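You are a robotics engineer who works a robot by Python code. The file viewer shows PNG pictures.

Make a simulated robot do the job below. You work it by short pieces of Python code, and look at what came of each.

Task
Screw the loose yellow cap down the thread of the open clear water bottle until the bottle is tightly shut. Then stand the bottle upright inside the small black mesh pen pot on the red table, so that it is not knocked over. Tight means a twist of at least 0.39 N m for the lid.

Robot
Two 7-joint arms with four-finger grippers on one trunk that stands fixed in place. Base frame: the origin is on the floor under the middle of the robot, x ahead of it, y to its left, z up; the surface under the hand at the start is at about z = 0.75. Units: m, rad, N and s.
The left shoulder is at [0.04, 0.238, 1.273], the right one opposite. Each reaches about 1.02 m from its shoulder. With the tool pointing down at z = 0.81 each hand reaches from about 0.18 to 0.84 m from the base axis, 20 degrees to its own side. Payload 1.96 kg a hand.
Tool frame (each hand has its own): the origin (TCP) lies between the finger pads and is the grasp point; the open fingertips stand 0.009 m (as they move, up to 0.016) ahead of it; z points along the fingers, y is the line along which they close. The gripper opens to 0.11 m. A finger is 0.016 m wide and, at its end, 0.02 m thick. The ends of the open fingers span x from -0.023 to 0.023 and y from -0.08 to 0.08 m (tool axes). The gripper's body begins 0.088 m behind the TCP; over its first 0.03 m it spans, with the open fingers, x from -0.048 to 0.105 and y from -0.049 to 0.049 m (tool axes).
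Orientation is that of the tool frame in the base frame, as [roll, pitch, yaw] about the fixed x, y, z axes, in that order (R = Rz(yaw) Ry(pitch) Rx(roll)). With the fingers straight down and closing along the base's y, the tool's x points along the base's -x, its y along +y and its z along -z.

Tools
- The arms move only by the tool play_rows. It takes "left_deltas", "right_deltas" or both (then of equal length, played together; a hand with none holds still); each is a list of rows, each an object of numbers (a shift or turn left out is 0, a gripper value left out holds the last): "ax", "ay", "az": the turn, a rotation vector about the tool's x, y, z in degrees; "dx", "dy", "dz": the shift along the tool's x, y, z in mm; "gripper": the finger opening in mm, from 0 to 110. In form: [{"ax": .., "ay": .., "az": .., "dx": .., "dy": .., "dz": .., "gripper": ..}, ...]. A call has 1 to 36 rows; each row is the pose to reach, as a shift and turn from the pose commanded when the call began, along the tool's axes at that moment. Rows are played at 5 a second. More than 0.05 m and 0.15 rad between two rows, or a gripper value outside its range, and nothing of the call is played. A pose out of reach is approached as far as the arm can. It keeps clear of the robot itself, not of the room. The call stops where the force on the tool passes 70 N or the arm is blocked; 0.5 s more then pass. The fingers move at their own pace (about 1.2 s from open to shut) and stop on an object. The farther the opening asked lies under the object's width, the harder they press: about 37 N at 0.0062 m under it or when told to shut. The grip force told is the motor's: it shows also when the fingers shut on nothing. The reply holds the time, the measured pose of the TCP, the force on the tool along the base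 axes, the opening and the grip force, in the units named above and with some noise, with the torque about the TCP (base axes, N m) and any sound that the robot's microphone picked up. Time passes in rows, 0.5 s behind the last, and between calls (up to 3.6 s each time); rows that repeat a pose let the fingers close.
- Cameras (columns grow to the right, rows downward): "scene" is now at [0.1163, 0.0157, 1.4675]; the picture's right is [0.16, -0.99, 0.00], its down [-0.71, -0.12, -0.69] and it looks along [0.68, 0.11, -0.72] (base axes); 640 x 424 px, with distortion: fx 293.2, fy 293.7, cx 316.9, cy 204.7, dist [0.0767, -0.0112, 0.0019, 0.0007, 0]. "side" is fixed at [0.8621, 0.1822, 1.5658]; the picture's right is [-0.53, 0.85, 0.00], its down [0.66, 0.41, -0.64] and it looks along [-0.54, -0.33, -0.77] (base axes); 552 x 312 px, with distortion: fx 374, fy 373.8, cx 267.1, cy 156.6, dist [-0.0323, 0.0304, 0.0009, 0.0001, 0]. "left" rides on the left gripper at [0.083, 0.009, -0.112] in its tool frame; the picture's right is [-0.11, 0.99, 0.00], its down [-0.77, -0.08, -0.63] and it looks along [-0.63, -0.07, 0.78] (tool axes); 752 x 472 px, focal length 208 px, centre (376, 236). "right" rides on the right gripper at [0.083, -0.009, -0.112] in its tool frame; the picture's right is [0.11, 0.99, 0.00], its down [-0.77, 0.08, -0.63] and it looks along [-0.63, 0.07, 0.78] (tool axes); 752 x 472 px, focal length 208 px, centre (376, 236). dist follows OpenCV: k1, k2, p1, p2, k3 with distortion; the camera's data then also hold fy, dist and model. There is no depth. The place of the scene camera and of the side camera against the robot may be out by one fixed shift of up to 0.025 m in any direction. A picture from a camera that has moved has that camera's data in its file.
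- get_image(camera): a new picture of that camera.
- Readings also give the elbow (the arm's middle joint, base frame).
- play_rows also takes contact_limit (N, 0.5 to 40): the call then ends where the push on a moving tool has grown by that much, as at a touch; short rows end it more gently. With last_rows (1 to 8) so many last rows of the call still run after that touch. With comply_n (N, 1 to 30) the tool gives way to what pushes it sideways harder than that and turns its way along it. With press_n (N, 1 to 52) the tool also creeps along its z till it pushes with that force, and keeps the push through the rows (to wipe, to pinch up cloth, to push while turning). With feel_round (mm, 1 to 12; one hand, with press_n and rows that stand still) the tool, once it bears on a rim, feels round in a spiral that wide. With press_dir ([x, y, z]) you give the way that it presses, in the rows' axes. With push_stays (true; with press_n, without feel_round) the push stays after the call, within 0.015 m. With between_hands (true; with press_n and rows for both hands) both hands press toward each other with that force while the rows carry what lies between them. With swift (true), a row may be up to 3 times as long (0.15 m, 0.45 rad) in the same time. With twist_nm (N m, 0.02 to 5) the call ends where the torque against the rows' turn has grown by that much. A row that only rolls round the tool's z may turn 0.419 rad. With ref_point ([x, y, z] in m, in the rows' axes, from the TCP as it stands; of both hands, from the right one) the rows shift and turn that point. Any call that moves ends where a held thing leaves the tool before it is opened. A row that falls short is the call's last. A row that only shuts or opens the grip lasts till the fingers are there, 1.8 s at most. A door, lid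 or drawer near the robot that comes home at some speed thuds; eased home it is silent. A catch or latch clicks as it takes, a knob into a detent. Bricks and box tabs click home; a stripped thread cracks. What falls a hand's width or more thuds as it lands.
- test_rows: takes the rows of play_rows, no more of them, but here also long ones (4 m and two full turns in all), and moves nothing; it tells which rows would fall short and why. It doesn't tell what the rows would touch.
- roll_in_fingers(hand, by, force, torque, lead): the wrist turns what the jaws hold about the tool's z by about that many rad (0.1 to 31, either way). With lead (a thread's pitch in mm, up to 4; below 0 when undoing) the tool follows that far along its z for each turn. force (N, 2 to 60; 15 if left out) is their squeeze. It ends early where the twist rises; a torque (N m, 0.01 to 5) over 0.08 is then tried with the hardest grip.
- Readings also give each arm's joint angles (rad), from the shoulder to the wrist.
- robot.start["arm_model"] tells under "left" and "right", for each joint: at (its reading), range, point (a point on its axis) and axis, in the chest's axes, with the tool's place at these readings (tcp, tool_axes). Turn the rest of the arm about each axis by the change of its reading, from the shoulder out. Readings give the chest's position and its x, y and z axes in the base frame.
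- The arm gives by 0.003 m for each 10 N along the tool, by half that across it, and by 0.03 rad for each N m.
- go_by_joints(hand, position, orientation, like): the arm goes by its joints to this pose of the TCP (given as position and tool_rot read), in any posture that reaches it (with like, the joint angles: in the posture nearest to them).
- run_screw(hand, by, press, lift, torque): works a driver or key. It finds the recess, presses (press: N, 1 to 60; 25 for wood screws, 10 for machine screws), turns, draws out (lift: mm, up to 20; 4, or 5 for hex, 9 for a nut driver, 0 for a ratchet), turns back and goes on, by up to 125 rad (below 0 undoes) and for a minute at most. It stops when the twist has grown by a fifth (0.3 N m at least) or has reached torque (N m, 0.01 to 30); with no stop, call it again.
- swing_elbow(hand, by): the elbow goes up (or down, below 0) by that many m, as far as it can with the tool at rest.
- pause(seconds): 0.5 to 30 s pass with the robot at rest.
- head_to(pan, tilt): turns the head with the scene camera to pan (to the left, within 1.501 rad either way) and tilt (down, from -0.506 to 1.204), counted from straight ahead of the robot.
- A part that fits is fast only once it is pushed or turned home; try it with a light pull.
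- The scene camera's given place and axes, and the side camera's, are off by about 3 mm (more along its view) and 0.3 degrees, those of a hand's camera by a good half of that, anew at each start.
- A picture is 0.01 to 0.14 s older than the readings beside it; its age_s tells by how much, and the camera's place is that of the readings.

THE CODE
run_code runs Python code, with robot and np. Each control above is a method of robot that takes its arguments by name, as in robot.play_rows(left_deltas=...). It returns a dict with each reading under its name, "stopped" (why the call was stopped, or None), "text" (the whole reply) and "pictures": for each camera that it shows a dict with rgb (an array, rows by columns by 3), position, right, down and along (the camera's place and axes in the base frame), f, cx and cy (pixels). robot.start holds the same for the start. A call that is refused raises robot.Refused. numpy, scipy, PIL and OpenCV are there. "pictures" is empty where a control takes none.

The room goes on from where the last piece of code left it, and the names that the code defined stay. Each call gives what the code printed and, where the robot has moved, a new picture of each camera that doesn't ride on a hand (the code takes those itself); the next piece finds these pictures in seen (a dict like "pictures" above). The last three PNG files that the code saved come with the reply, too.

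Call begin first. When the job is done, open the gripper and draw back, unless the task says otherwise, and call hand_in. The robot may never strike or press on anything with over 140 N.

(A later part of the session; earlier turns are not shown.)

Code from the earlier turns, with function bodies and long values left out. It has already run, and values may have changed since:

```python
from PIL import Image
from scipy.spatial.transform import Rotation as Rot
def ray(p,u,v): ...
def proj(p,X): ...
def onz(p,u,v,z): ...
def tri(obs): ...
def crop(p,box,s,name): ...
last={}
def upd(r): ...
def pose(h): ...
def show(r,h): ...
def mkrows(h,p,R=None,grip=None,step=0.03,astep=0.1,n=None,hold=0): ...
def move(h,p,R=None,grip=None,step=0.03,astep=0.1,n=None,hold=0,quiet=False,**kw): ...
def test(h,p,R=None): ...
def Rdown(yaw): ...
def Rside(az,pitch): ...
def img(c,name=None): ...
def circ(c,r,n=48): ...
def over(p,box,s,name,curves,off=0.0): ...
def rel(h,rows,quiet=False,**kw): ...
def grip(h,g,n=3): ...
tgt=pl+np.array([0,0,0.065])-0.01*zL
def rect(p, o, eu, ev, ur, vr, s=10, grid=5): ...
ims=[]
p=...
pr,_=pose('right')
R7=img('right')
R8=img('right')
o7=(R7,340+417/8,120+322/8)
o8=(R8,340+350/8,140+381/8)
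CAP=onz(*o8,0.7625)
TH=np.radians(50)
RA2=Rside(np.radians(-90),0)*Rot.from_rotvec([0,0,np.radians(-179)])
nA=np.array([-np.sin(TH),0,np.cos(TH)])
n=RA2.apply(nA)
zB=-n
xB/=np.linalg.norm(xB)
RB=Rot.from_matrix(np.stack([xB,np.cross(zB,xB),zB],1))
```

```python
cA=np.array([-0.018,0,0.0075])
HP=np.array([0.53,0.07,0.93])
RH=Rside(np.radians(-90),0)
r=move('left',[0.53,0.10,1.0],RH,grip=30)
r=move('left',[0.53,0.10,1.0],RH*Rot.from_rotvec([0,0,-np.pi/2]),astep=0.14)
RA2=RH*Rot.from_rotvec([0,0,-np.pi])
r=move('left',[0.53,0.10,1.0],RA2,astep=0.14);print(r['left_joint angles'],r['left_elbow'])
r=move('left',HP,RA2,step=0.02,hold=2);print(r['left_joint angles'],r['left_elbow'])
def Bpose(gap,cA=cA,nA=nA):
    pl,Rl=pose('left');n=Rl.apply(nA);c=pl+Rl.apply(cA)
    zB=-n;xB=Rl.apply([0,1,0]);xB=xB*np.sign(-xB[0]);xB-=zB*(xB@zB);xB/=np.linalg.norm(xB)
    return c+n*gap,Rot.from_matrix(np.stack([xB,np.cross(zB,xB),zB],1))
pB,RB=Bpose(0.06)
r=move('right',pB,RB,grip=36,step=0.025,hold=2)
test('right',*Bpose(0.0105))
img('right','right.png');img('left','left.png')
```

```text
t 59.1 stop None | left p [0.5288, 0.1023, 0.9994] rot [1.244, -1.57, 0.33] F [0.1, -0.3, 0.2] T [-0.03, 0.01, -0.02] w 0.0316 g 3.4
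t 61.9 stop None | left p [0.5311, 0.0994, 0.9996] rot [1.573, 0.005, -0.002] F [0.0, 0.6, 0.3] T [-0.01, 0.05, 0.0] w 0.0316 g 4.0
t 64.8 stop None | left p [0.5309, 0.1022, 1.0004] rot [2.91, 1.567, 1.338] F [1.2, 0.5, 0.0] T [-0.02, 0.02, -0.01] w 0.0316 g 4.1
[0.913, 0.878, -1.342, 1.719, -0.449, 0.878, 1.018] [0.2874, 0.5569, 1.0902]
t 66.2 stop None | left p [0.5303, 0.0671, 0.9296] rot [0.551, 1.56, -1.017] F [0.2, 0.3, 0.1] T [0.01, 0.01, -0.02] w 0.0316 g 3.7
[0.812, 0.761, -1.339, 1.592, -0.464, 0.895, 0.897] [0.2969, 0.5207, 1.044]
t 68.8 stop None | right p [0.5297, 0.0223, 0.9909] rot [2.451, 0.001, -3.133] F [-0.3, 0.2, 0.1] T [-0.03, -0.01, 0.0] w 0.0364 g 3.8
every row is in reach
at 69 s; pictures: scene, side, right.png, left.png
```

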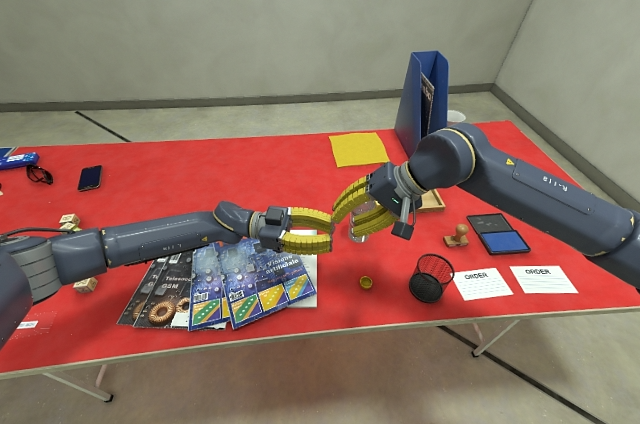

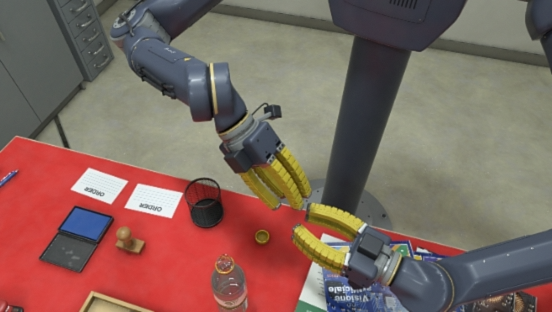

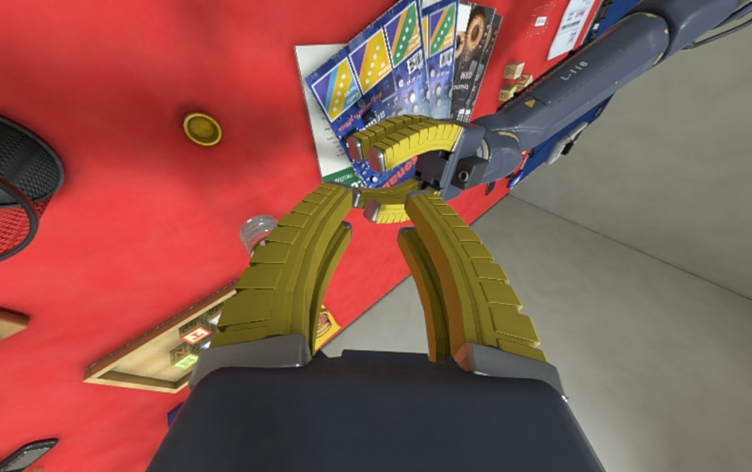

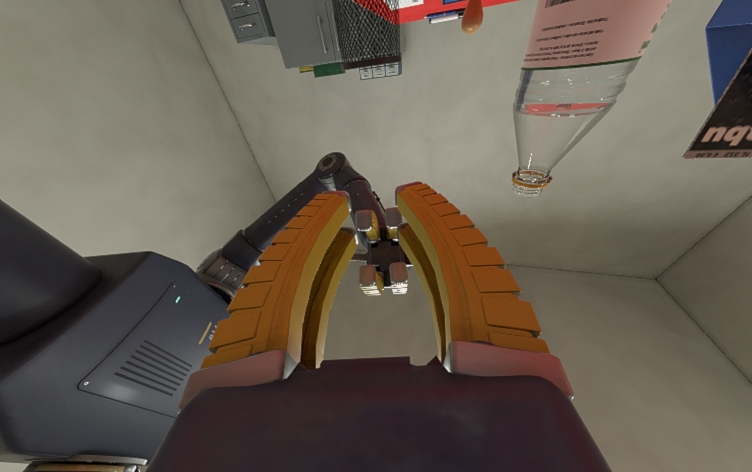

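```python
r=move('right',*Bpose(0.03),step=0.01,hold=1)
r=move('right',*Bpose(0.0105),step=0.002,contact_limit=3,hold=2)
print(Bpose(0.0105)[0])
a=img('right');b=img('left')
crop(a,(300,140,460,270),6,'a.png');crop(b,(300,160,460,310),6,'b.png')
r=move('right',*Bpose(0.06),step=0.01)
r=move('right',[0.50,-0.17,1.03],Rdown(np.pi),step=0.025)
```

```text
t 69.7 stop None | right p [0.5298, 0.0417, 0.9717] rot [2.451, 0.008, -3.139] F [-0.6, 0.1, 0.2] T [-0.01, 0.0, 0.0] w 0.0364 g 4.0
t 72.3 stop None | right p [0.5305, 0.0511, 0.9566] rot [2.452, -0.001, -3.14] F [0.9, -0.3, 0.0] T [0.03, -0.01, -0.04] w 0.0364 g 3.7
[0.5302 0.0534 0.9561]
t 73.7 stop None | right p [0.5309, 0.0231, 0.9947] rot [2.451, 0.012, -3.133] F [1.3, 0.6, 0.0] T [-0.01, 0.02, -0.01] w 0.0364 g 3.3
t 75.8 stop None | right p [0.4979, -0.1707, 1.0283] rot [-3.141, 0.0, 3.138] F [0.7, 0.0, 0.4] T [-0.01, 0.0, 0.01] w 0.0364 g 3.4
at 76 s; pictures: scene, side, a.png, b.png
```

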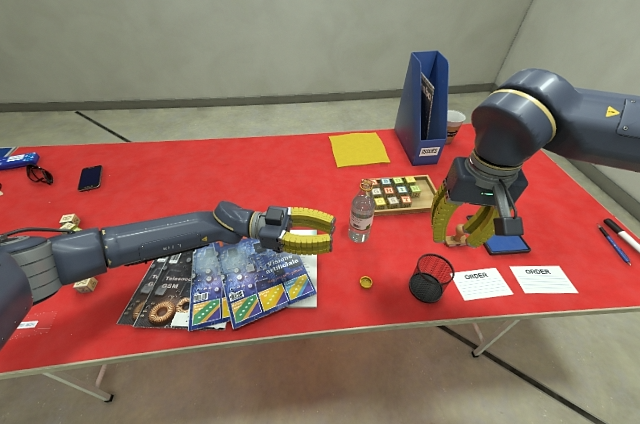

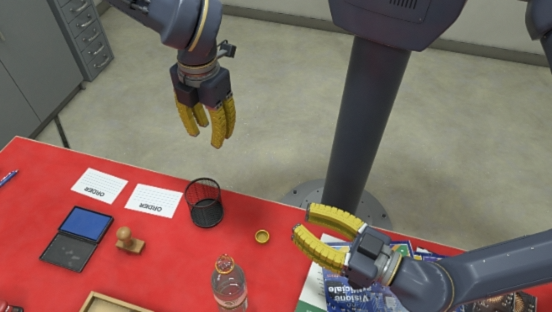

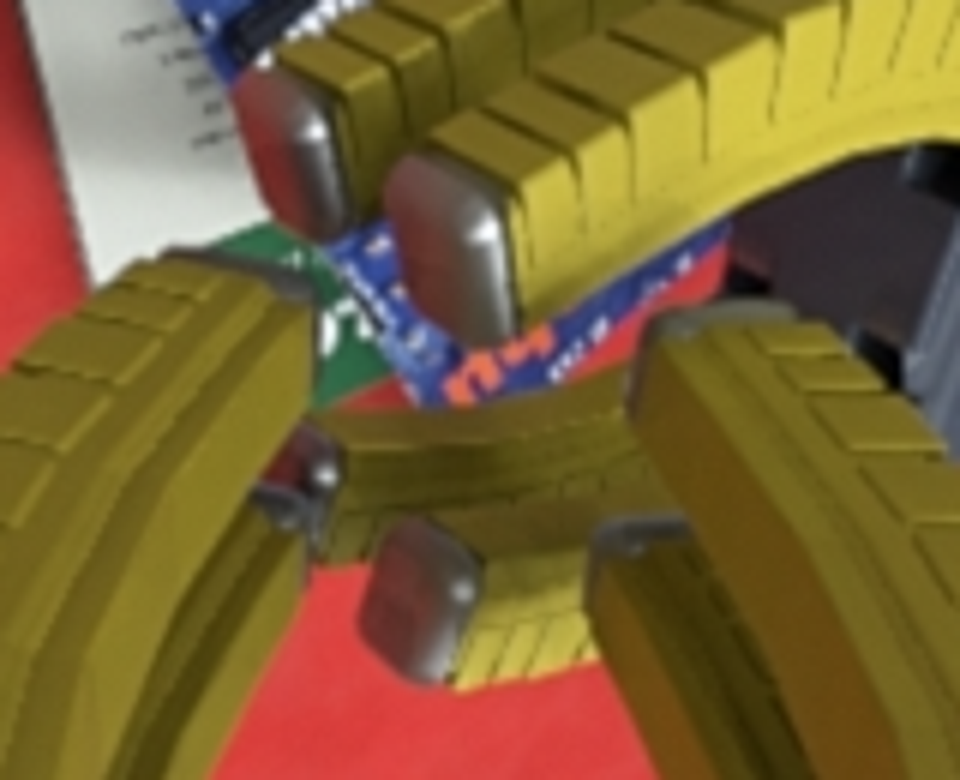

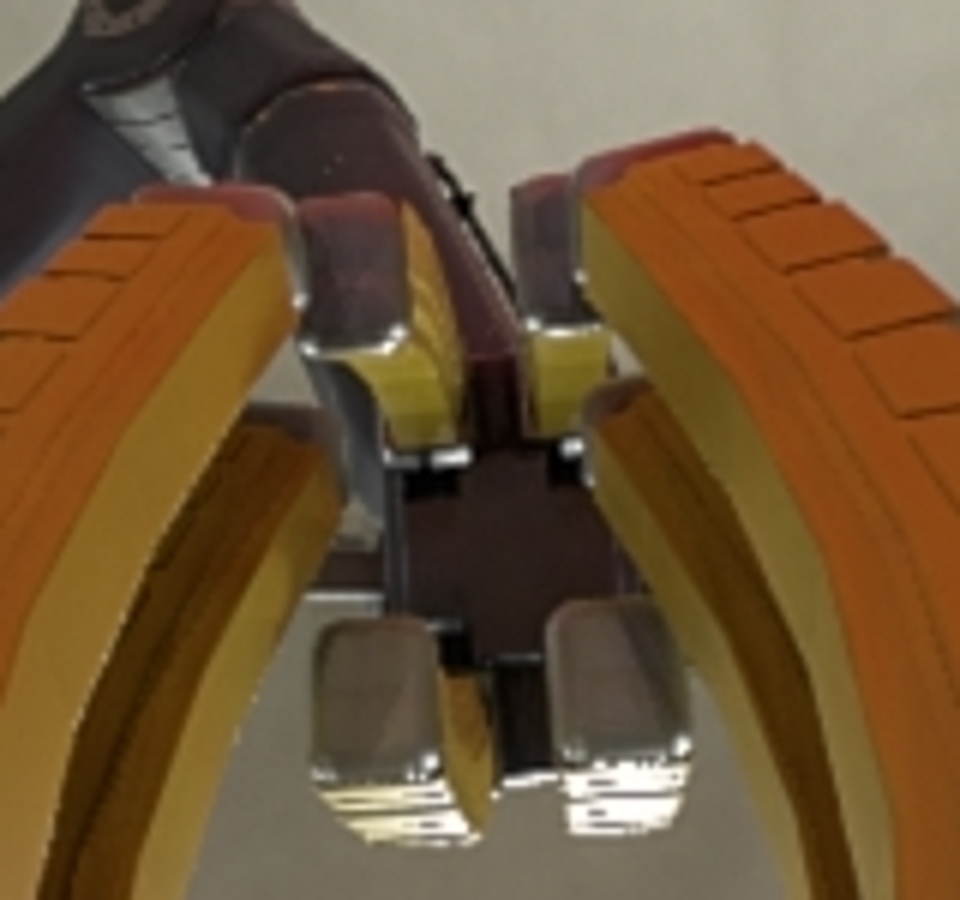

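```python
r=move('left',[0.53,0.10,1.0],RA2,grip=46,step=0.02)
r=move('left',[0.53,0.10,1.0],RH*Rot.from_rotvec([0,0,-np.pi/2]),astep=0.14)
r=move('left',[0.53,0.10,1.0],RH,astep=0.14)
RA=Rside(np.radians(-90),np.pi/2-TH)
CAP=np.array([0.5218,-0.0392,0.7625])
def Apose(cap,h):  # contact point h above the table
    return np.array([cap[0],cap[1],0.7505+h])-RA.apply(cA)
r=move('left',Apose(CAP,0.09),RA,step=0.025,hold=1);print(r['left_elbow'])
r=move('left',Apose(CAP,0.028),RA,step=0.012,hold=3);print(Apose(CAP,0.028))
L6=img('left','left.png');crop(L6,(300,160,460,290),6,'a.png')
```

```text
t 77.0 stop None | left p [0.5298, 0.1011, 1.0024] rot [-2.257, 1.565, 2.452] F [0.2, -0.2, -0.6] T [0.03, -0.01, 0.02] w 0.0468 g 3.7
t 79.8 stop None | left p [0.5307, 0.0999, 0.9991] rot [1.569, -0.008, 0.005] F [0.5, 0.2, 0.7] T [0.0, 0.0, -0.02] w 0.0468 g 3.4
t 82.6 stop None | left p [0.5277, 0.0983, 0.9992] rot [1.923, -1.561, -0.352] F [1.1, -0.4, -0.5] T [0.01, 0.02, 0.0] w 0.0468 g 3.2
t 84.9 stop None | left p [0.5241, -0.0421, 0.8601] rot [-3.134, -0.875, -1.578] F [1.0, 0.1, 0.6] T [-0.01, 0.03, -0.01] w 0.0468 g 2.8
[0.3524, 0.4309, 1.0217]
t 86.8 stop None | left p [0.5211, -0.0468, 0.7971] rot [-3.134, -0.875, -1.58] F [0.1, 0.1, -0.5] T [0.0, -0.02, -0.01] w 0.0468 g 3.7
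[ 0.5218 -0.045   0.7971]
at 87 s; pictures: scene, side, left.png, a.png
```

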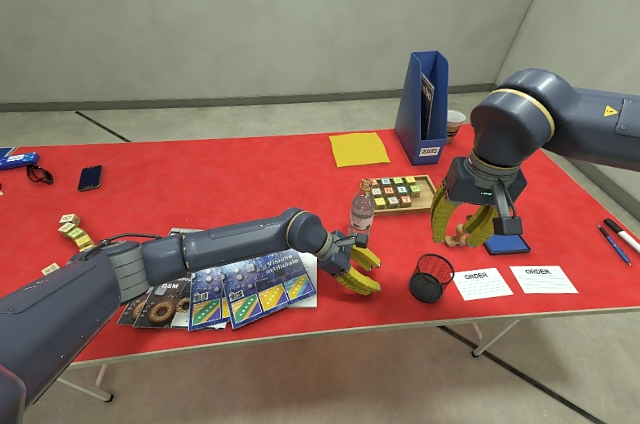

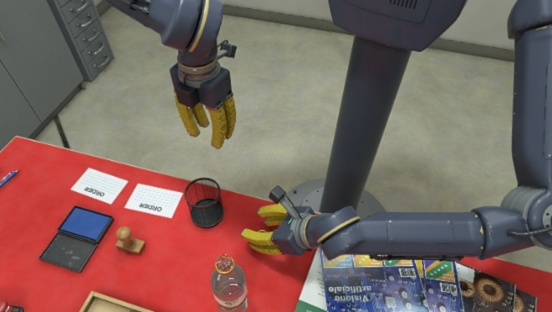

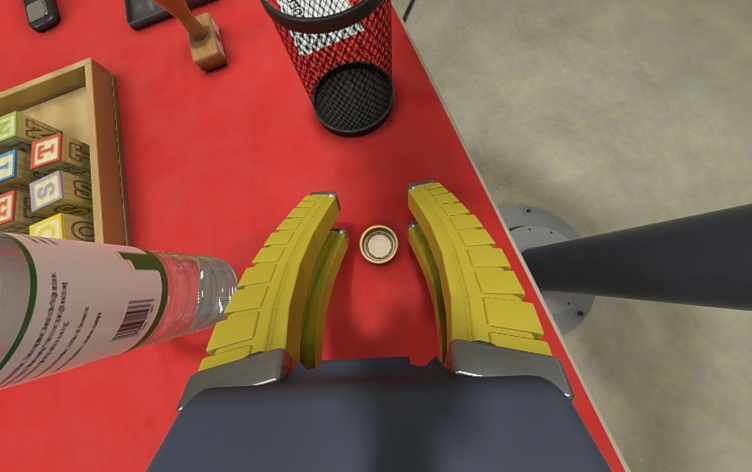

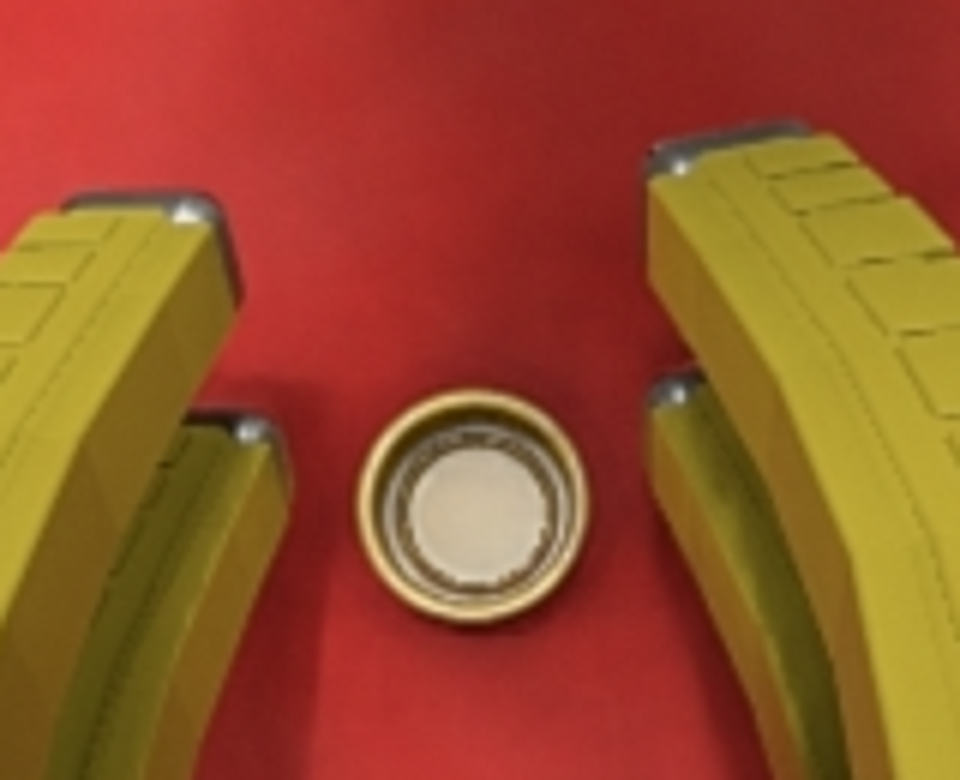

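```python
def tips(h,half,z=0.0075):
    p,R=pose(h);out=[]
    for sy in(-1,1):
        for sx in(-1,1):
            out.append(p+R.apply([[sx*x,sy*half,z] for x in np.linspace(0.007,0.023,9)]))
    return out
c=onz(L6,300+474/6,160+506/6,0.7625);print(c)
over(L6,(300,160,460,290),6,'a.png',tips('left',0.022)+[circ(c,0.0156)])
r=move('left',Apose(CAP,0.015),RA,grip=40,step=0.005,hold=2)
r=move('left',Apose(CAP,0.0),RA,step=0.001,contact_limit=2.5);print(Apose(CAP,0.0))
L7=img('left')
over(L7,(300,160,460,290),6,'b.png',tips('left',0.0185)+[circ(c,0.0156)])
```

```text
[ 0.5213 -0.0393  0.7625]
t 87.9 stop None | left p [0.5217, -0.0447, 0.784] rot [3.13, -0.868, -1.557] F [0.0, 0.2, 0.3] T [-0.01, 0.0, 0.03] w 0.0416 g 3.9
t 90.5 stop stopped in row 11 (left hand): the force on the tool changed by as much as was asked; the commanded pose now lies on the row's line, as far along as the tool got | left p [0.5205, -0.044, 0.7759] rot [-3.138, -0.877, -1.579] F [-0.8, 0.3, 0.9] T [0.01, 0.04, 0.03] w 0.0393 g 4.0
[ 0.5218 -0.045   0.7691]
at 91 s; pictures: scene, side, a.png, b.png
```

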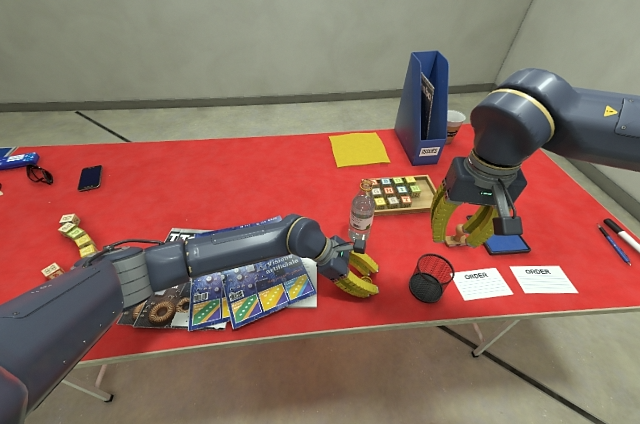

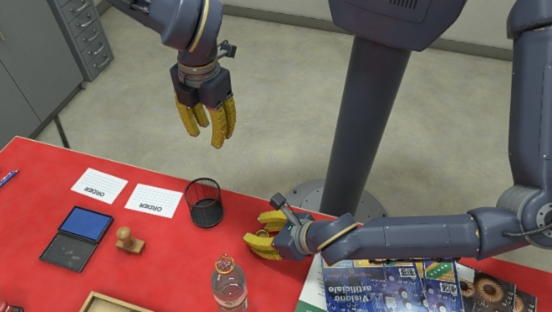

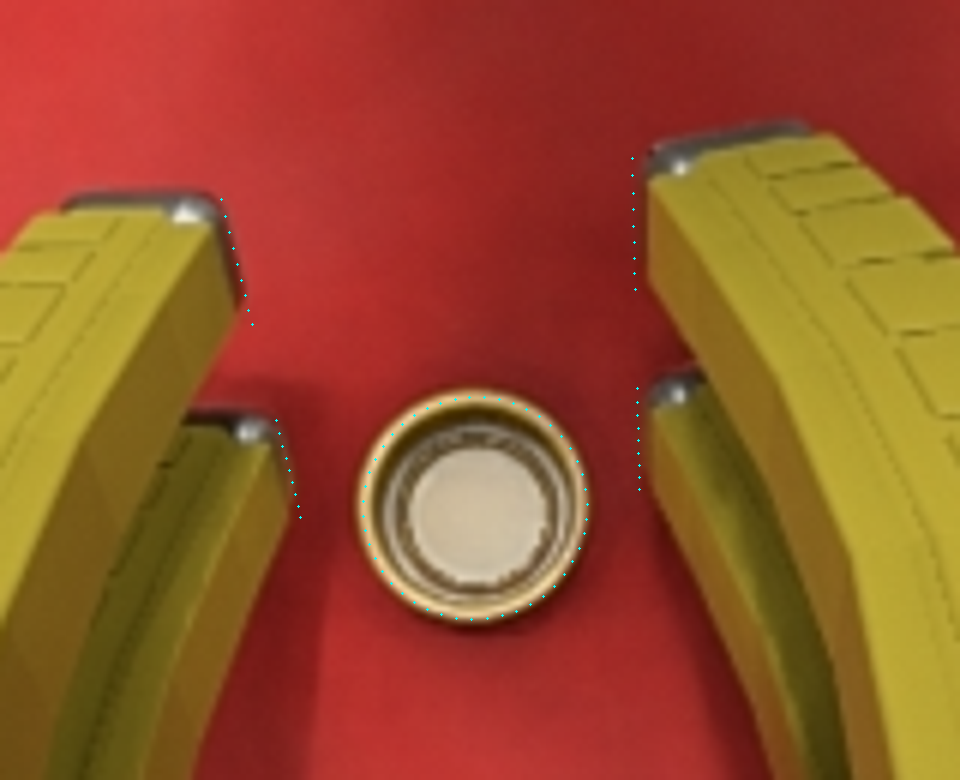

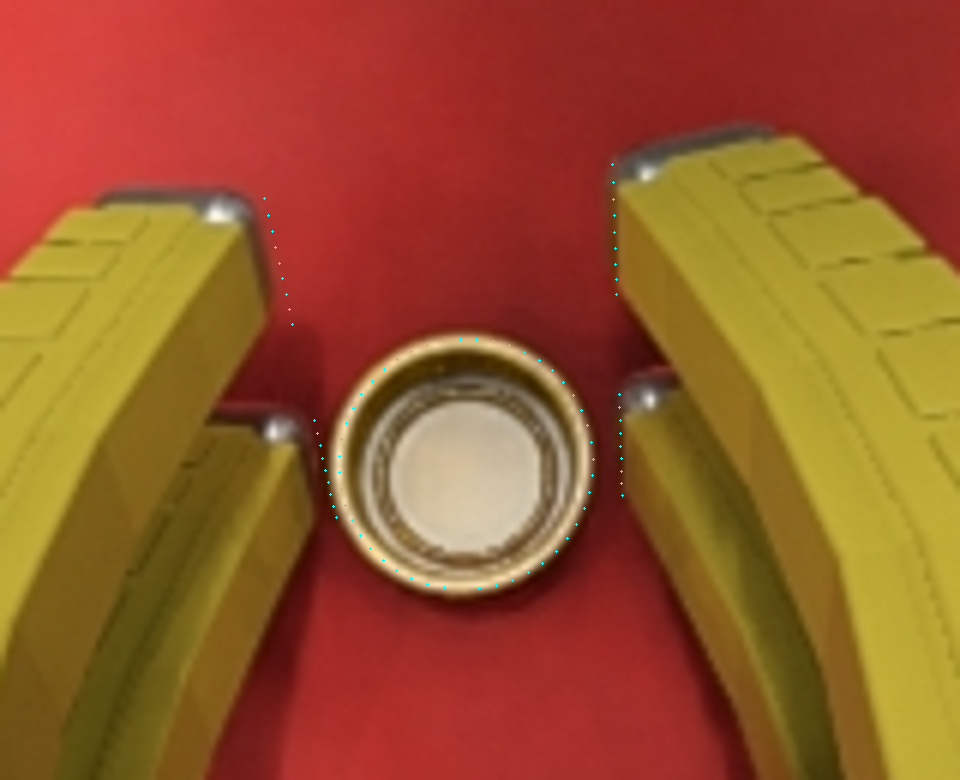

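```python
r=rel('left',[{'dx':0.3,'dz':-0.3,'gripper':34}]*4)
r=grip('left',30,4)
if r['left_grasp_force']<10: r=grip('left',26.5,4)
L7=img('left');over(L7,(300,160,460,290),6,'b.png',[circ(c,0.0156)])
```

```text
t 91.7 stop stopped in row 2 (left hand): the held thing left the tool; the commanded pose is now the measured one | left p [0.5204, -0.044, 0.776] rot [3.141, -0.874, -1.576] F [0.4, 0.9, 1.1] T [0.01, 0.0, -0.02] w 0.035 g 3.8
t 92.8 stop stopped in row 1 (left hand): the held thing left the tool; the commanded pose is now the measured one | left p [0.5203, -0.0438, 0.7768] rot [-3.14, -0.874, -1.576] F [0.0, -0.6, -0.2] T [-0.05, -0.01, -0.01] w 0.0313 g 10.6
at 93 s; pictures: scene, side, b.png
```

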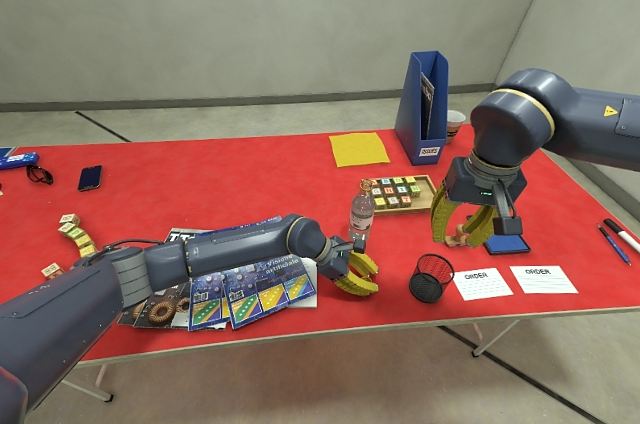

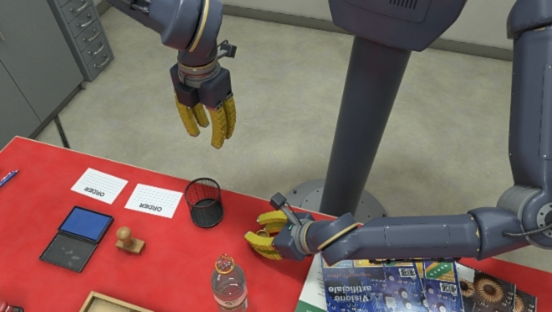

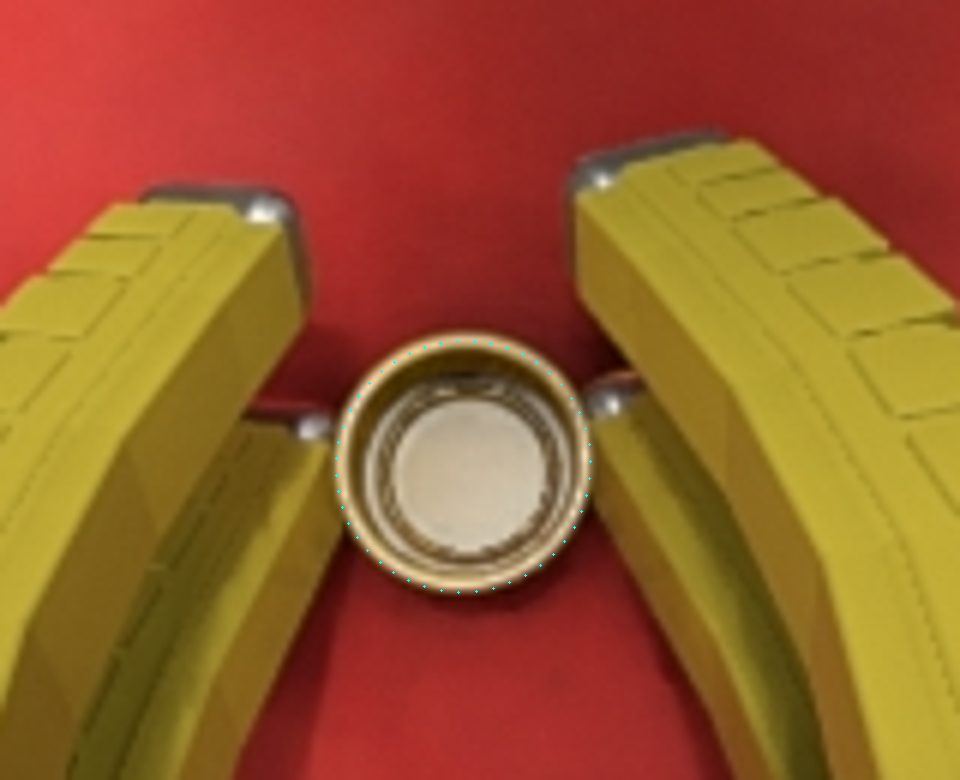

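```python
r=upd(robot.pause(seconds=0.5));show(r,'left')
pl,Rl=pose('left')
r=move('left',pl+[0,0,0.01],RA,step=0.004,hold=2)
r=upd(robot.pause(seconds=3));show(r,'left')
L7=img('left');crop(L7,(300,160,460,290),6,'b.png')
```

```text
t 93.3 stop None | left p [0.5202, -0.0437, 0.7767] rot [-3.14, -0.874, -1.576] F [0.3, -0.4, 0.6] T [-0.01, 0.01, -0.03] w 0.0343 g 3.1
t 94.3 stop None | left p [0.52, -0.044, 0.7879] rot [-3.14, -0.874, -1.576] F [-0.5, -0.5, 0.6] T [0.03, 0.01, -0.02] w 0.0317 g 4.9
t 97.3 stop None | left p [0.5199, -0.044, 0.7877] rot [-3.14, -0.874, -1.576] F [0.0, 0.5, 0.2] T [0.0, -0.01, 0.02] w 0.0317 g 5.1
at 97 s; pictures: scene, side, b.png
```

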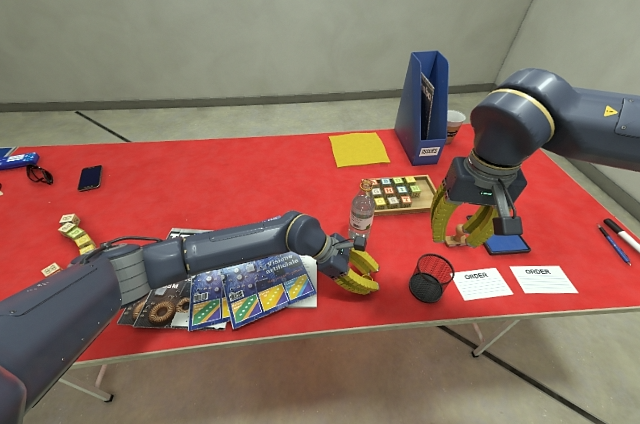

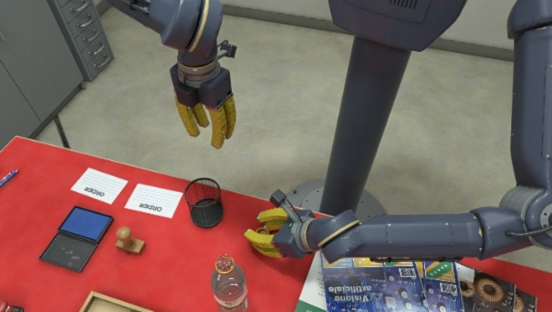

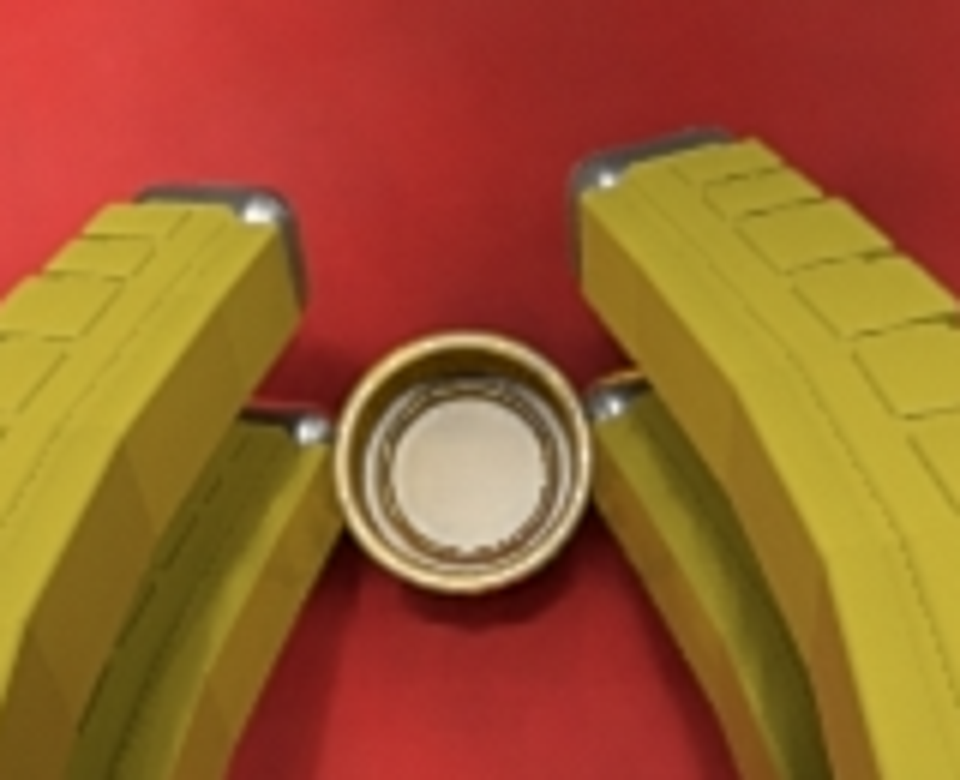

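```python
r=move('left',[0.5202,-0.0438,0.7772],RA,step=0.003,hold=2)
r=grip('left',26.5,5)
r=upd(robot.pause(seconds=1.5));show(r,'left')
L7=img('left');crop(L7,(300,160,460,290),6,'a.png')
pl,Rl=pose('left')
r=move('left',pl+[0,0,0.008],RA,step=0.004,hold=2)
r=upd(robot.pause(seconds=5));show(r,'left')
L8=img('left');crop(L8,(300,160,460,290),6,'b.png')
```

```text
t 98.6 stop None | left p [0.52, -0.0438, 0.7766] rot [-3.14, -0.875, -1.568] F [-0.2, 0.2, 1.7] T [-0.01, 0.01, 0.01] w 0.0317 g 4.8
t 100.2 stop None | left p [0.5201, -0.0433, 0.777] rot [-3.137, -0.873, -1.568] F [-0.3, 1.7, 3.6] T [-0.01, -0.03, 0.01] w 0.0308 g 16.0
t 101.7 stop None | left p [0.5201, -0.0434, 0.777] rot [-3.135, -0.873, -1.568] F [-0.3, 0.4, 3.5] T [0.06, 0.0, 0.05] w 0.0304 g 16.3
t 102.8 stop None | left p [0.522, -0.0449, 0.7848] rot [3.132, -0.874, -1.568] F [-0.7, 0.2, -0.3] T [-0.01, 0.0, -0.06] w 0.0304 g 15.4
t 107.8 stop None | left p [0.522, -0.0449, 0.7847] rot [3.131, -0.874, -1.566] F [0.0, 0.3, -0.2] T [-0.01, 0.01, 0.0] w 0.0304 g 15.7
at 108 s; pictures: scene, side, a.png, b.png
```

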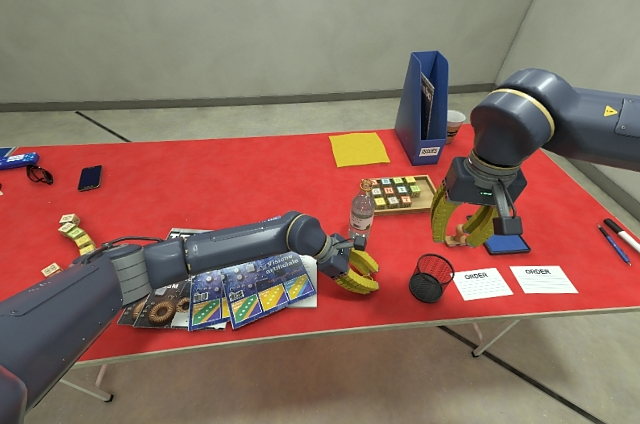

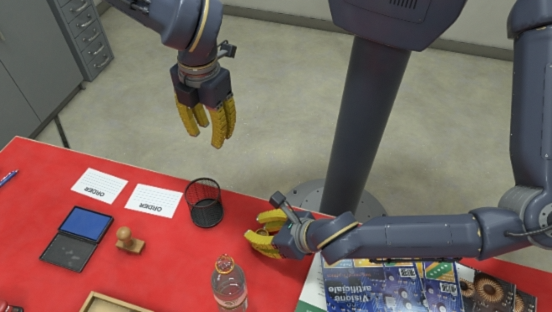

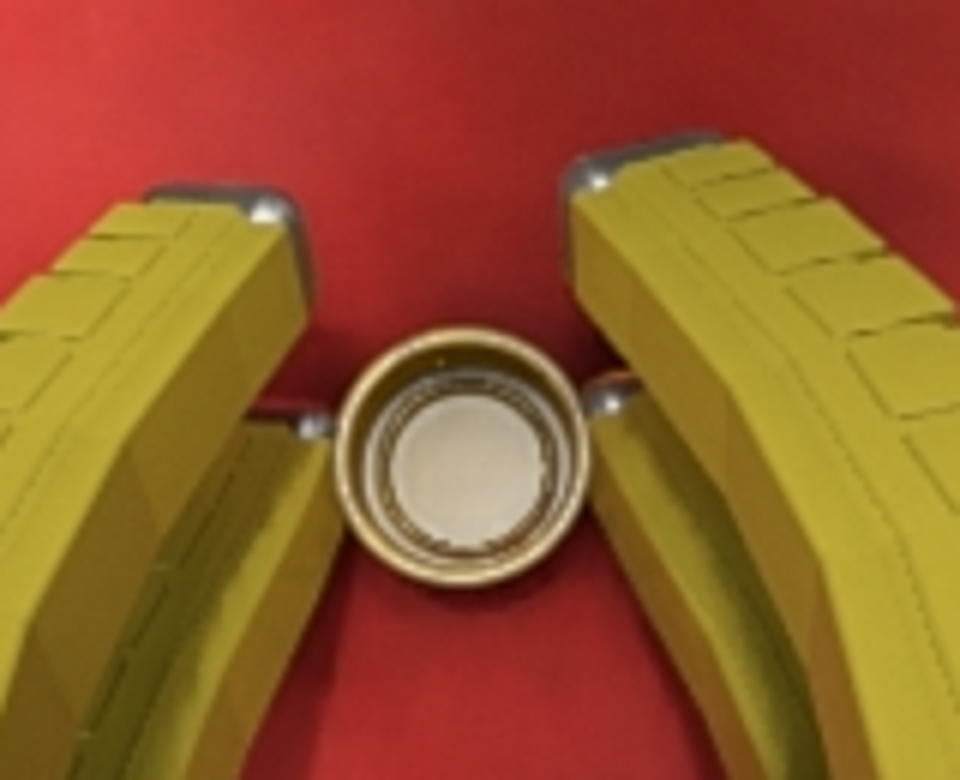

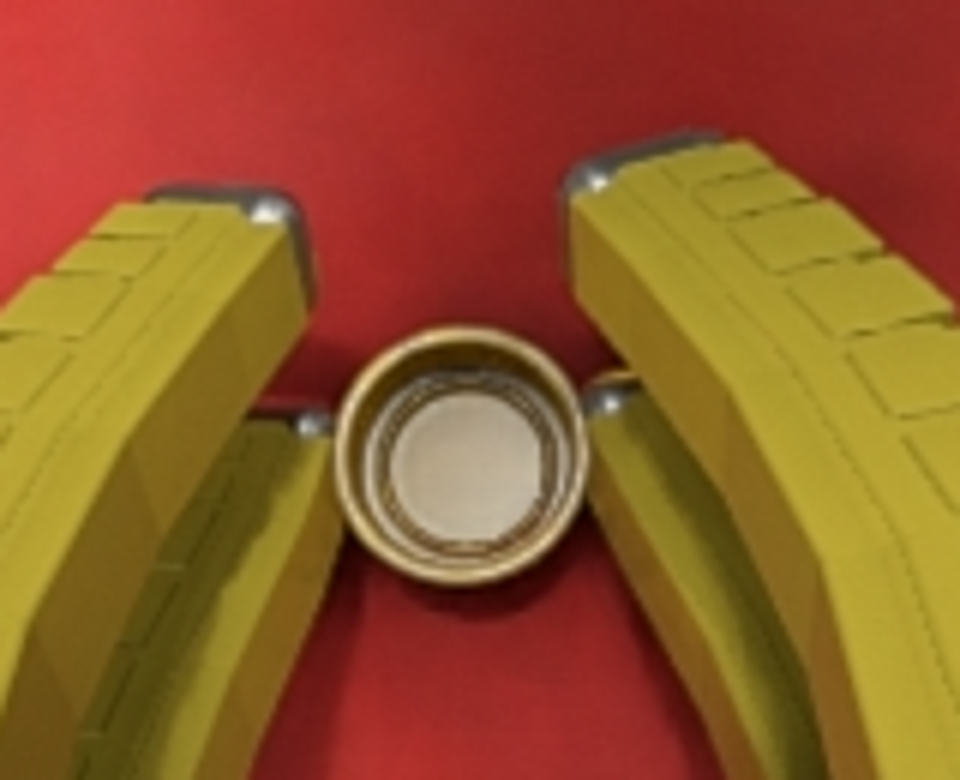

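```python
def chk(r):
    assert not r['stopped'], r['stopped']
chk(move('left',[0.525,-0.03,0.83],RA,step=0.012))
chk(move('left',[0.535,0.07,0.93],RH,step=0.015,astep=0.08))
chk(move('left',[0.535,0.07,0.93],RH*Rot.from_rotvec([0,0,-np.pi/2]),astep=0.1))
chk(move('left',[0.535,0.07,0.93],RA2,astep=0.1,hold=2))
L9=img('left');crop(L9,(300,160,460,290),6,'b.png')
pB,RB=Bpose(0.06)
r=move('right',pB,RB,grip=44,step=0.025,hold=3)
R9=img('right');crop(R9,(300,120,460,250),6,'a.png')
```

```text
t 109.1 stop None | left p [0.5241, -0.0294, 0.8288] rot [-3.137, -0.87, -1.575] F [0.7, 0.0, -0.2] T [0.02, -0.01, 0.02] w 0.0304 g 15.5
t 111.6 stop None | left p [0.5353, 0.0696, 0.9315] rot [0.403, -1.566, 1.171] F [0.0, 0.3, -1.0] T [0.01, 0.02, -0.02] w 0.0304 g 15.0
t 115.4 stop None | left p [0.5356, 0.0715, 0.9296] rot [1.572, 0.003, 0.0] F [0.3, 0.0, 0.3] T [0.01, 0.03, -0.04] w 0.0304 g 15.2
t 119.1 stop None | left p [0.5349, 0.0692, 0.9286] rot [-1.59, 1.569, 3.123] F [-0.9, -0.4, -0.5] T [0.02, 0.0, -0.02] w 0.0304 g 15.4
t 121.6 stop None | right p [0.5333, 0.0255, 0.992] rot [2.447, -0.004, 3.141] F [0.4, -0.1, 0.2] T [0.02, 0.01, 0.01] w 0.0443 g 3.8
at 122 s; pictures: scene, side, b.png, a.png
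```

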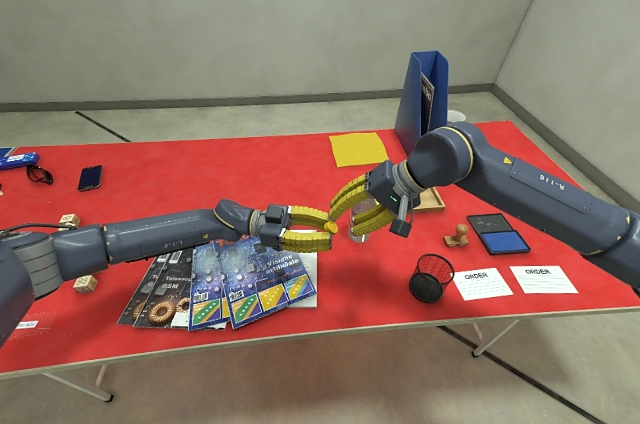

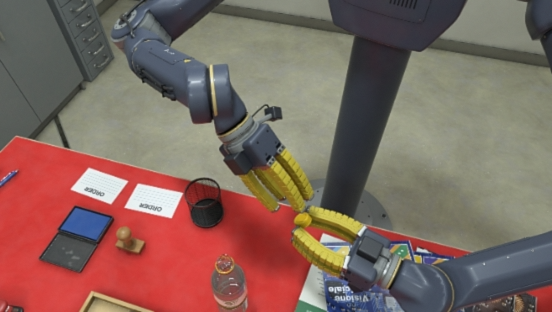

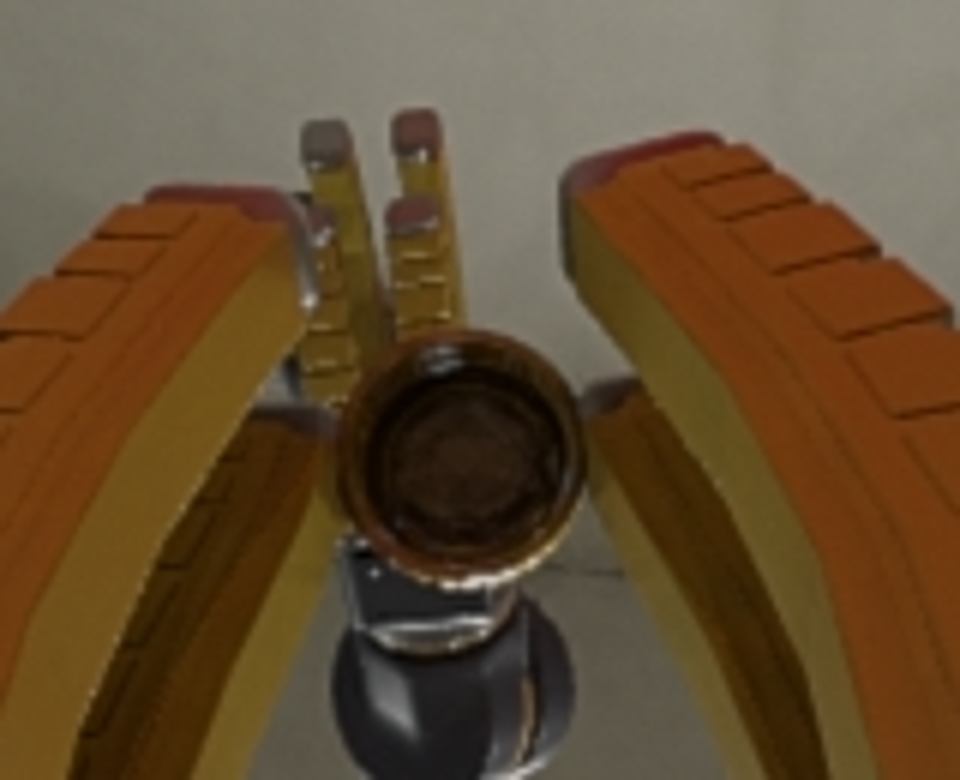

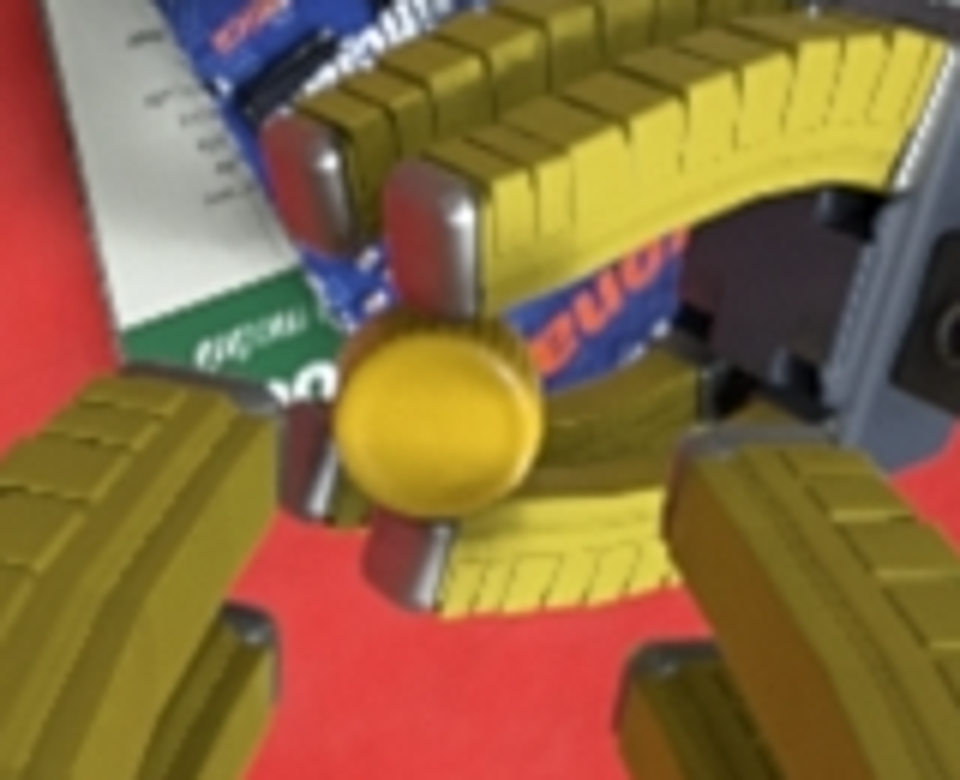

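```python
pl0=np.array([0.5201,-0.0434,0.777]);Rl0=Rot.from_euler('xyz',[-3.135,-0.873,-1.568])
rimw=onz(L7,300+463/6,160+457/6,0.7625)
rimA=Rl0.inv().apply(rimw-pl0);nA=Rl0.inv().apply([0,0,-1]);print(rimA,nA)
rimA[1]=0
def circ3(c,n,r,k=48):
    a=np.cross(n,[1,0,0.1]);a/=np.linalg.norm(a);b=np.cross(n,a);t=np.linspace(0,2*np.pi,k)
    return c+r*(np.outer(np.cos(t),a)+np.outer(np.sin(t),b))
def capcurves():
    pl,Rl=pose('left');c=pl+Rl.apply(rimA);n=Rl.apply(nA)
    return [circ3(c,n,0.0155),circ3(c+0.012*n,n,0.0145)]
over(R9,(300,120,460,250),6,'a.png',capcurves())
r=move('right',*Bpose(0.033,rimA,nA),step=0.007,hold=3);print(Bpose(0.033,rimA,nA)[0])
R10=img('right');over(R10,(300,140,460,270),6,'b.png',capcurves()+tips('right',0.021))
```

```text
[-0.0131 -0.0023  0.007 ] [-0.7663  0.0042  0.6425]
t 123.3 stop None | right p [0.5353, 0.0382, 0.9688] rot [2.437, -0.003, -3.141] F [0.3, 0.4, 0.2] T [0.03, 0.01, -0.01] w 0.0443 g 3.6
[0.535  0.0409 0.967 ]
at 123 s; pictures: scene, side, a.png, b.png
```

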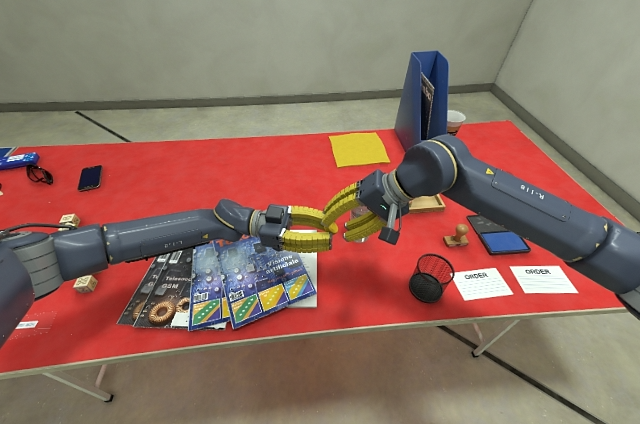

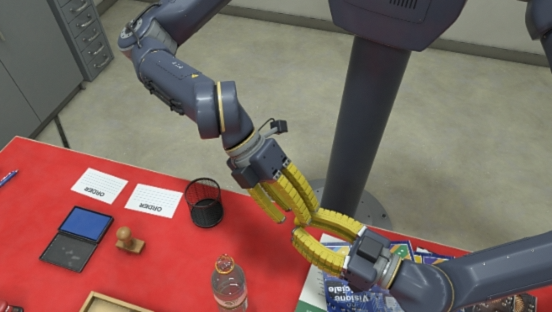

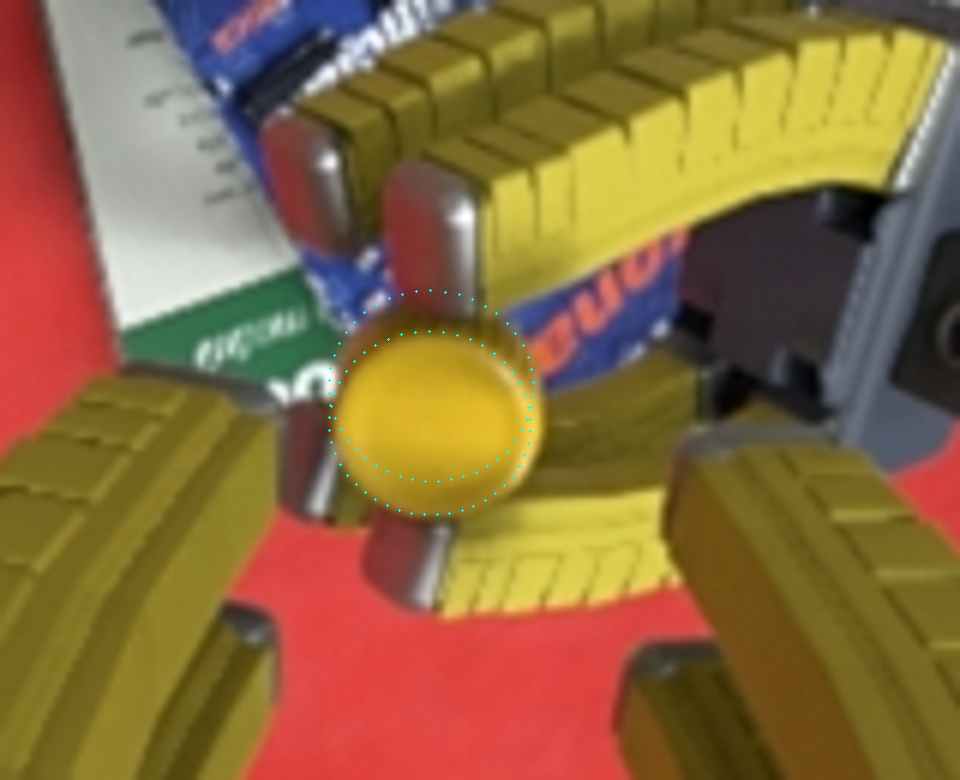

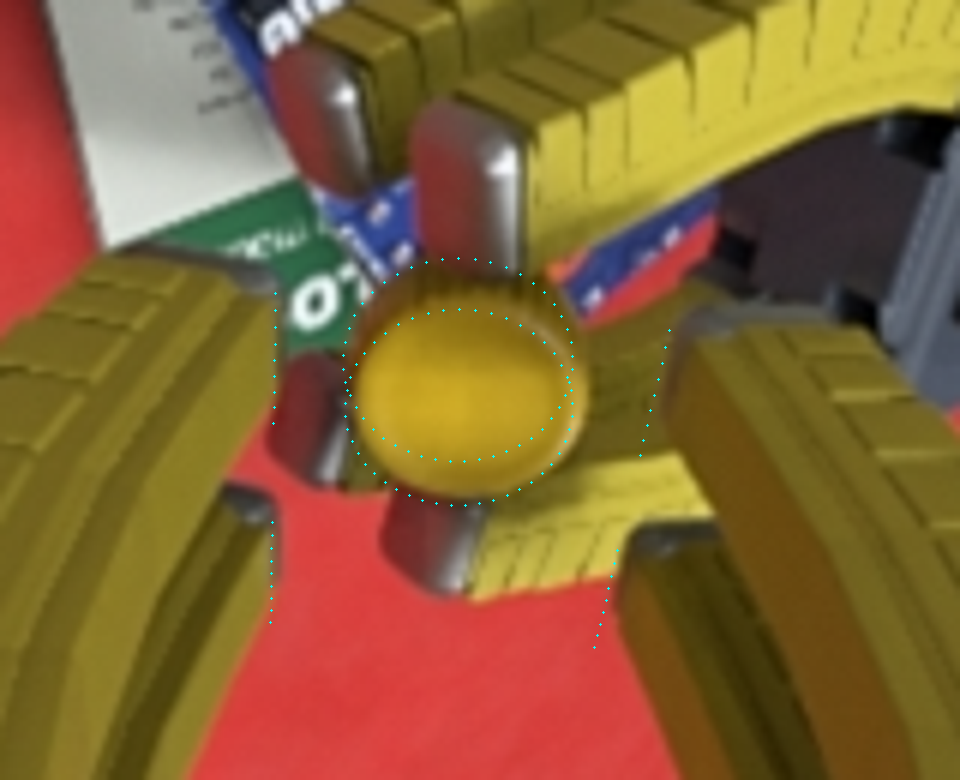

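```python
def settle(h,p,R,tol=0.0005,it=4,**kw):
    for i in range(it):
        p0,R0=pose(h);e=np.linalg.norm(p0-p);a=(R0.inv()*R).magnitude()
        if e<tol and a<0.005:break
        r=move(h,p,R,hold=2,quiet=True,**kw)
        if r['stopped']:print(r['stopped']);break
    p0,R0=pose(h);print(h,'err mm',(p0-p)*1000,'deg',np.degrees((R0.inv()*R).magnitude()),'F',last[h+'_ft_force'])
settle('right',*Bpose(0.030,rimA,nA))
r=move('right',*Bpose(0.013,rimA,nA),grip=38,step=0.002,contact_limit=2.5,hold=2)
settle('right',*Bpose(0.013,rimA,nA))
R10=img('right');over(R10,(300,140,460,270),6,'a.png',capcurves()+tips('right',0.018))
L10=img('left');over(L10,(300,160,460,310),6,'b.png',capcurves()+tips('right',0.018))
```

```text
right err mm [ 0.1167  0.2845 -0.3466] deg 0.182757343994446 F [-0.1, 0.0, 0.6]
t 127.1 stop None | right p [0.5361, 0.0541, 0.9524] rot [2.445, -0.001, -3.141] F [0.4, 0.9, -0.6] T [-0.03, 0.01, 0.03] w 0.0384 g 3.9
right err mm [0.074  0.0609 0.3794] deg 0.24416299561958282 F [0.5, -0.4, 0.1]
at 129 s; pictures: scene, side, a.png, b.png
```

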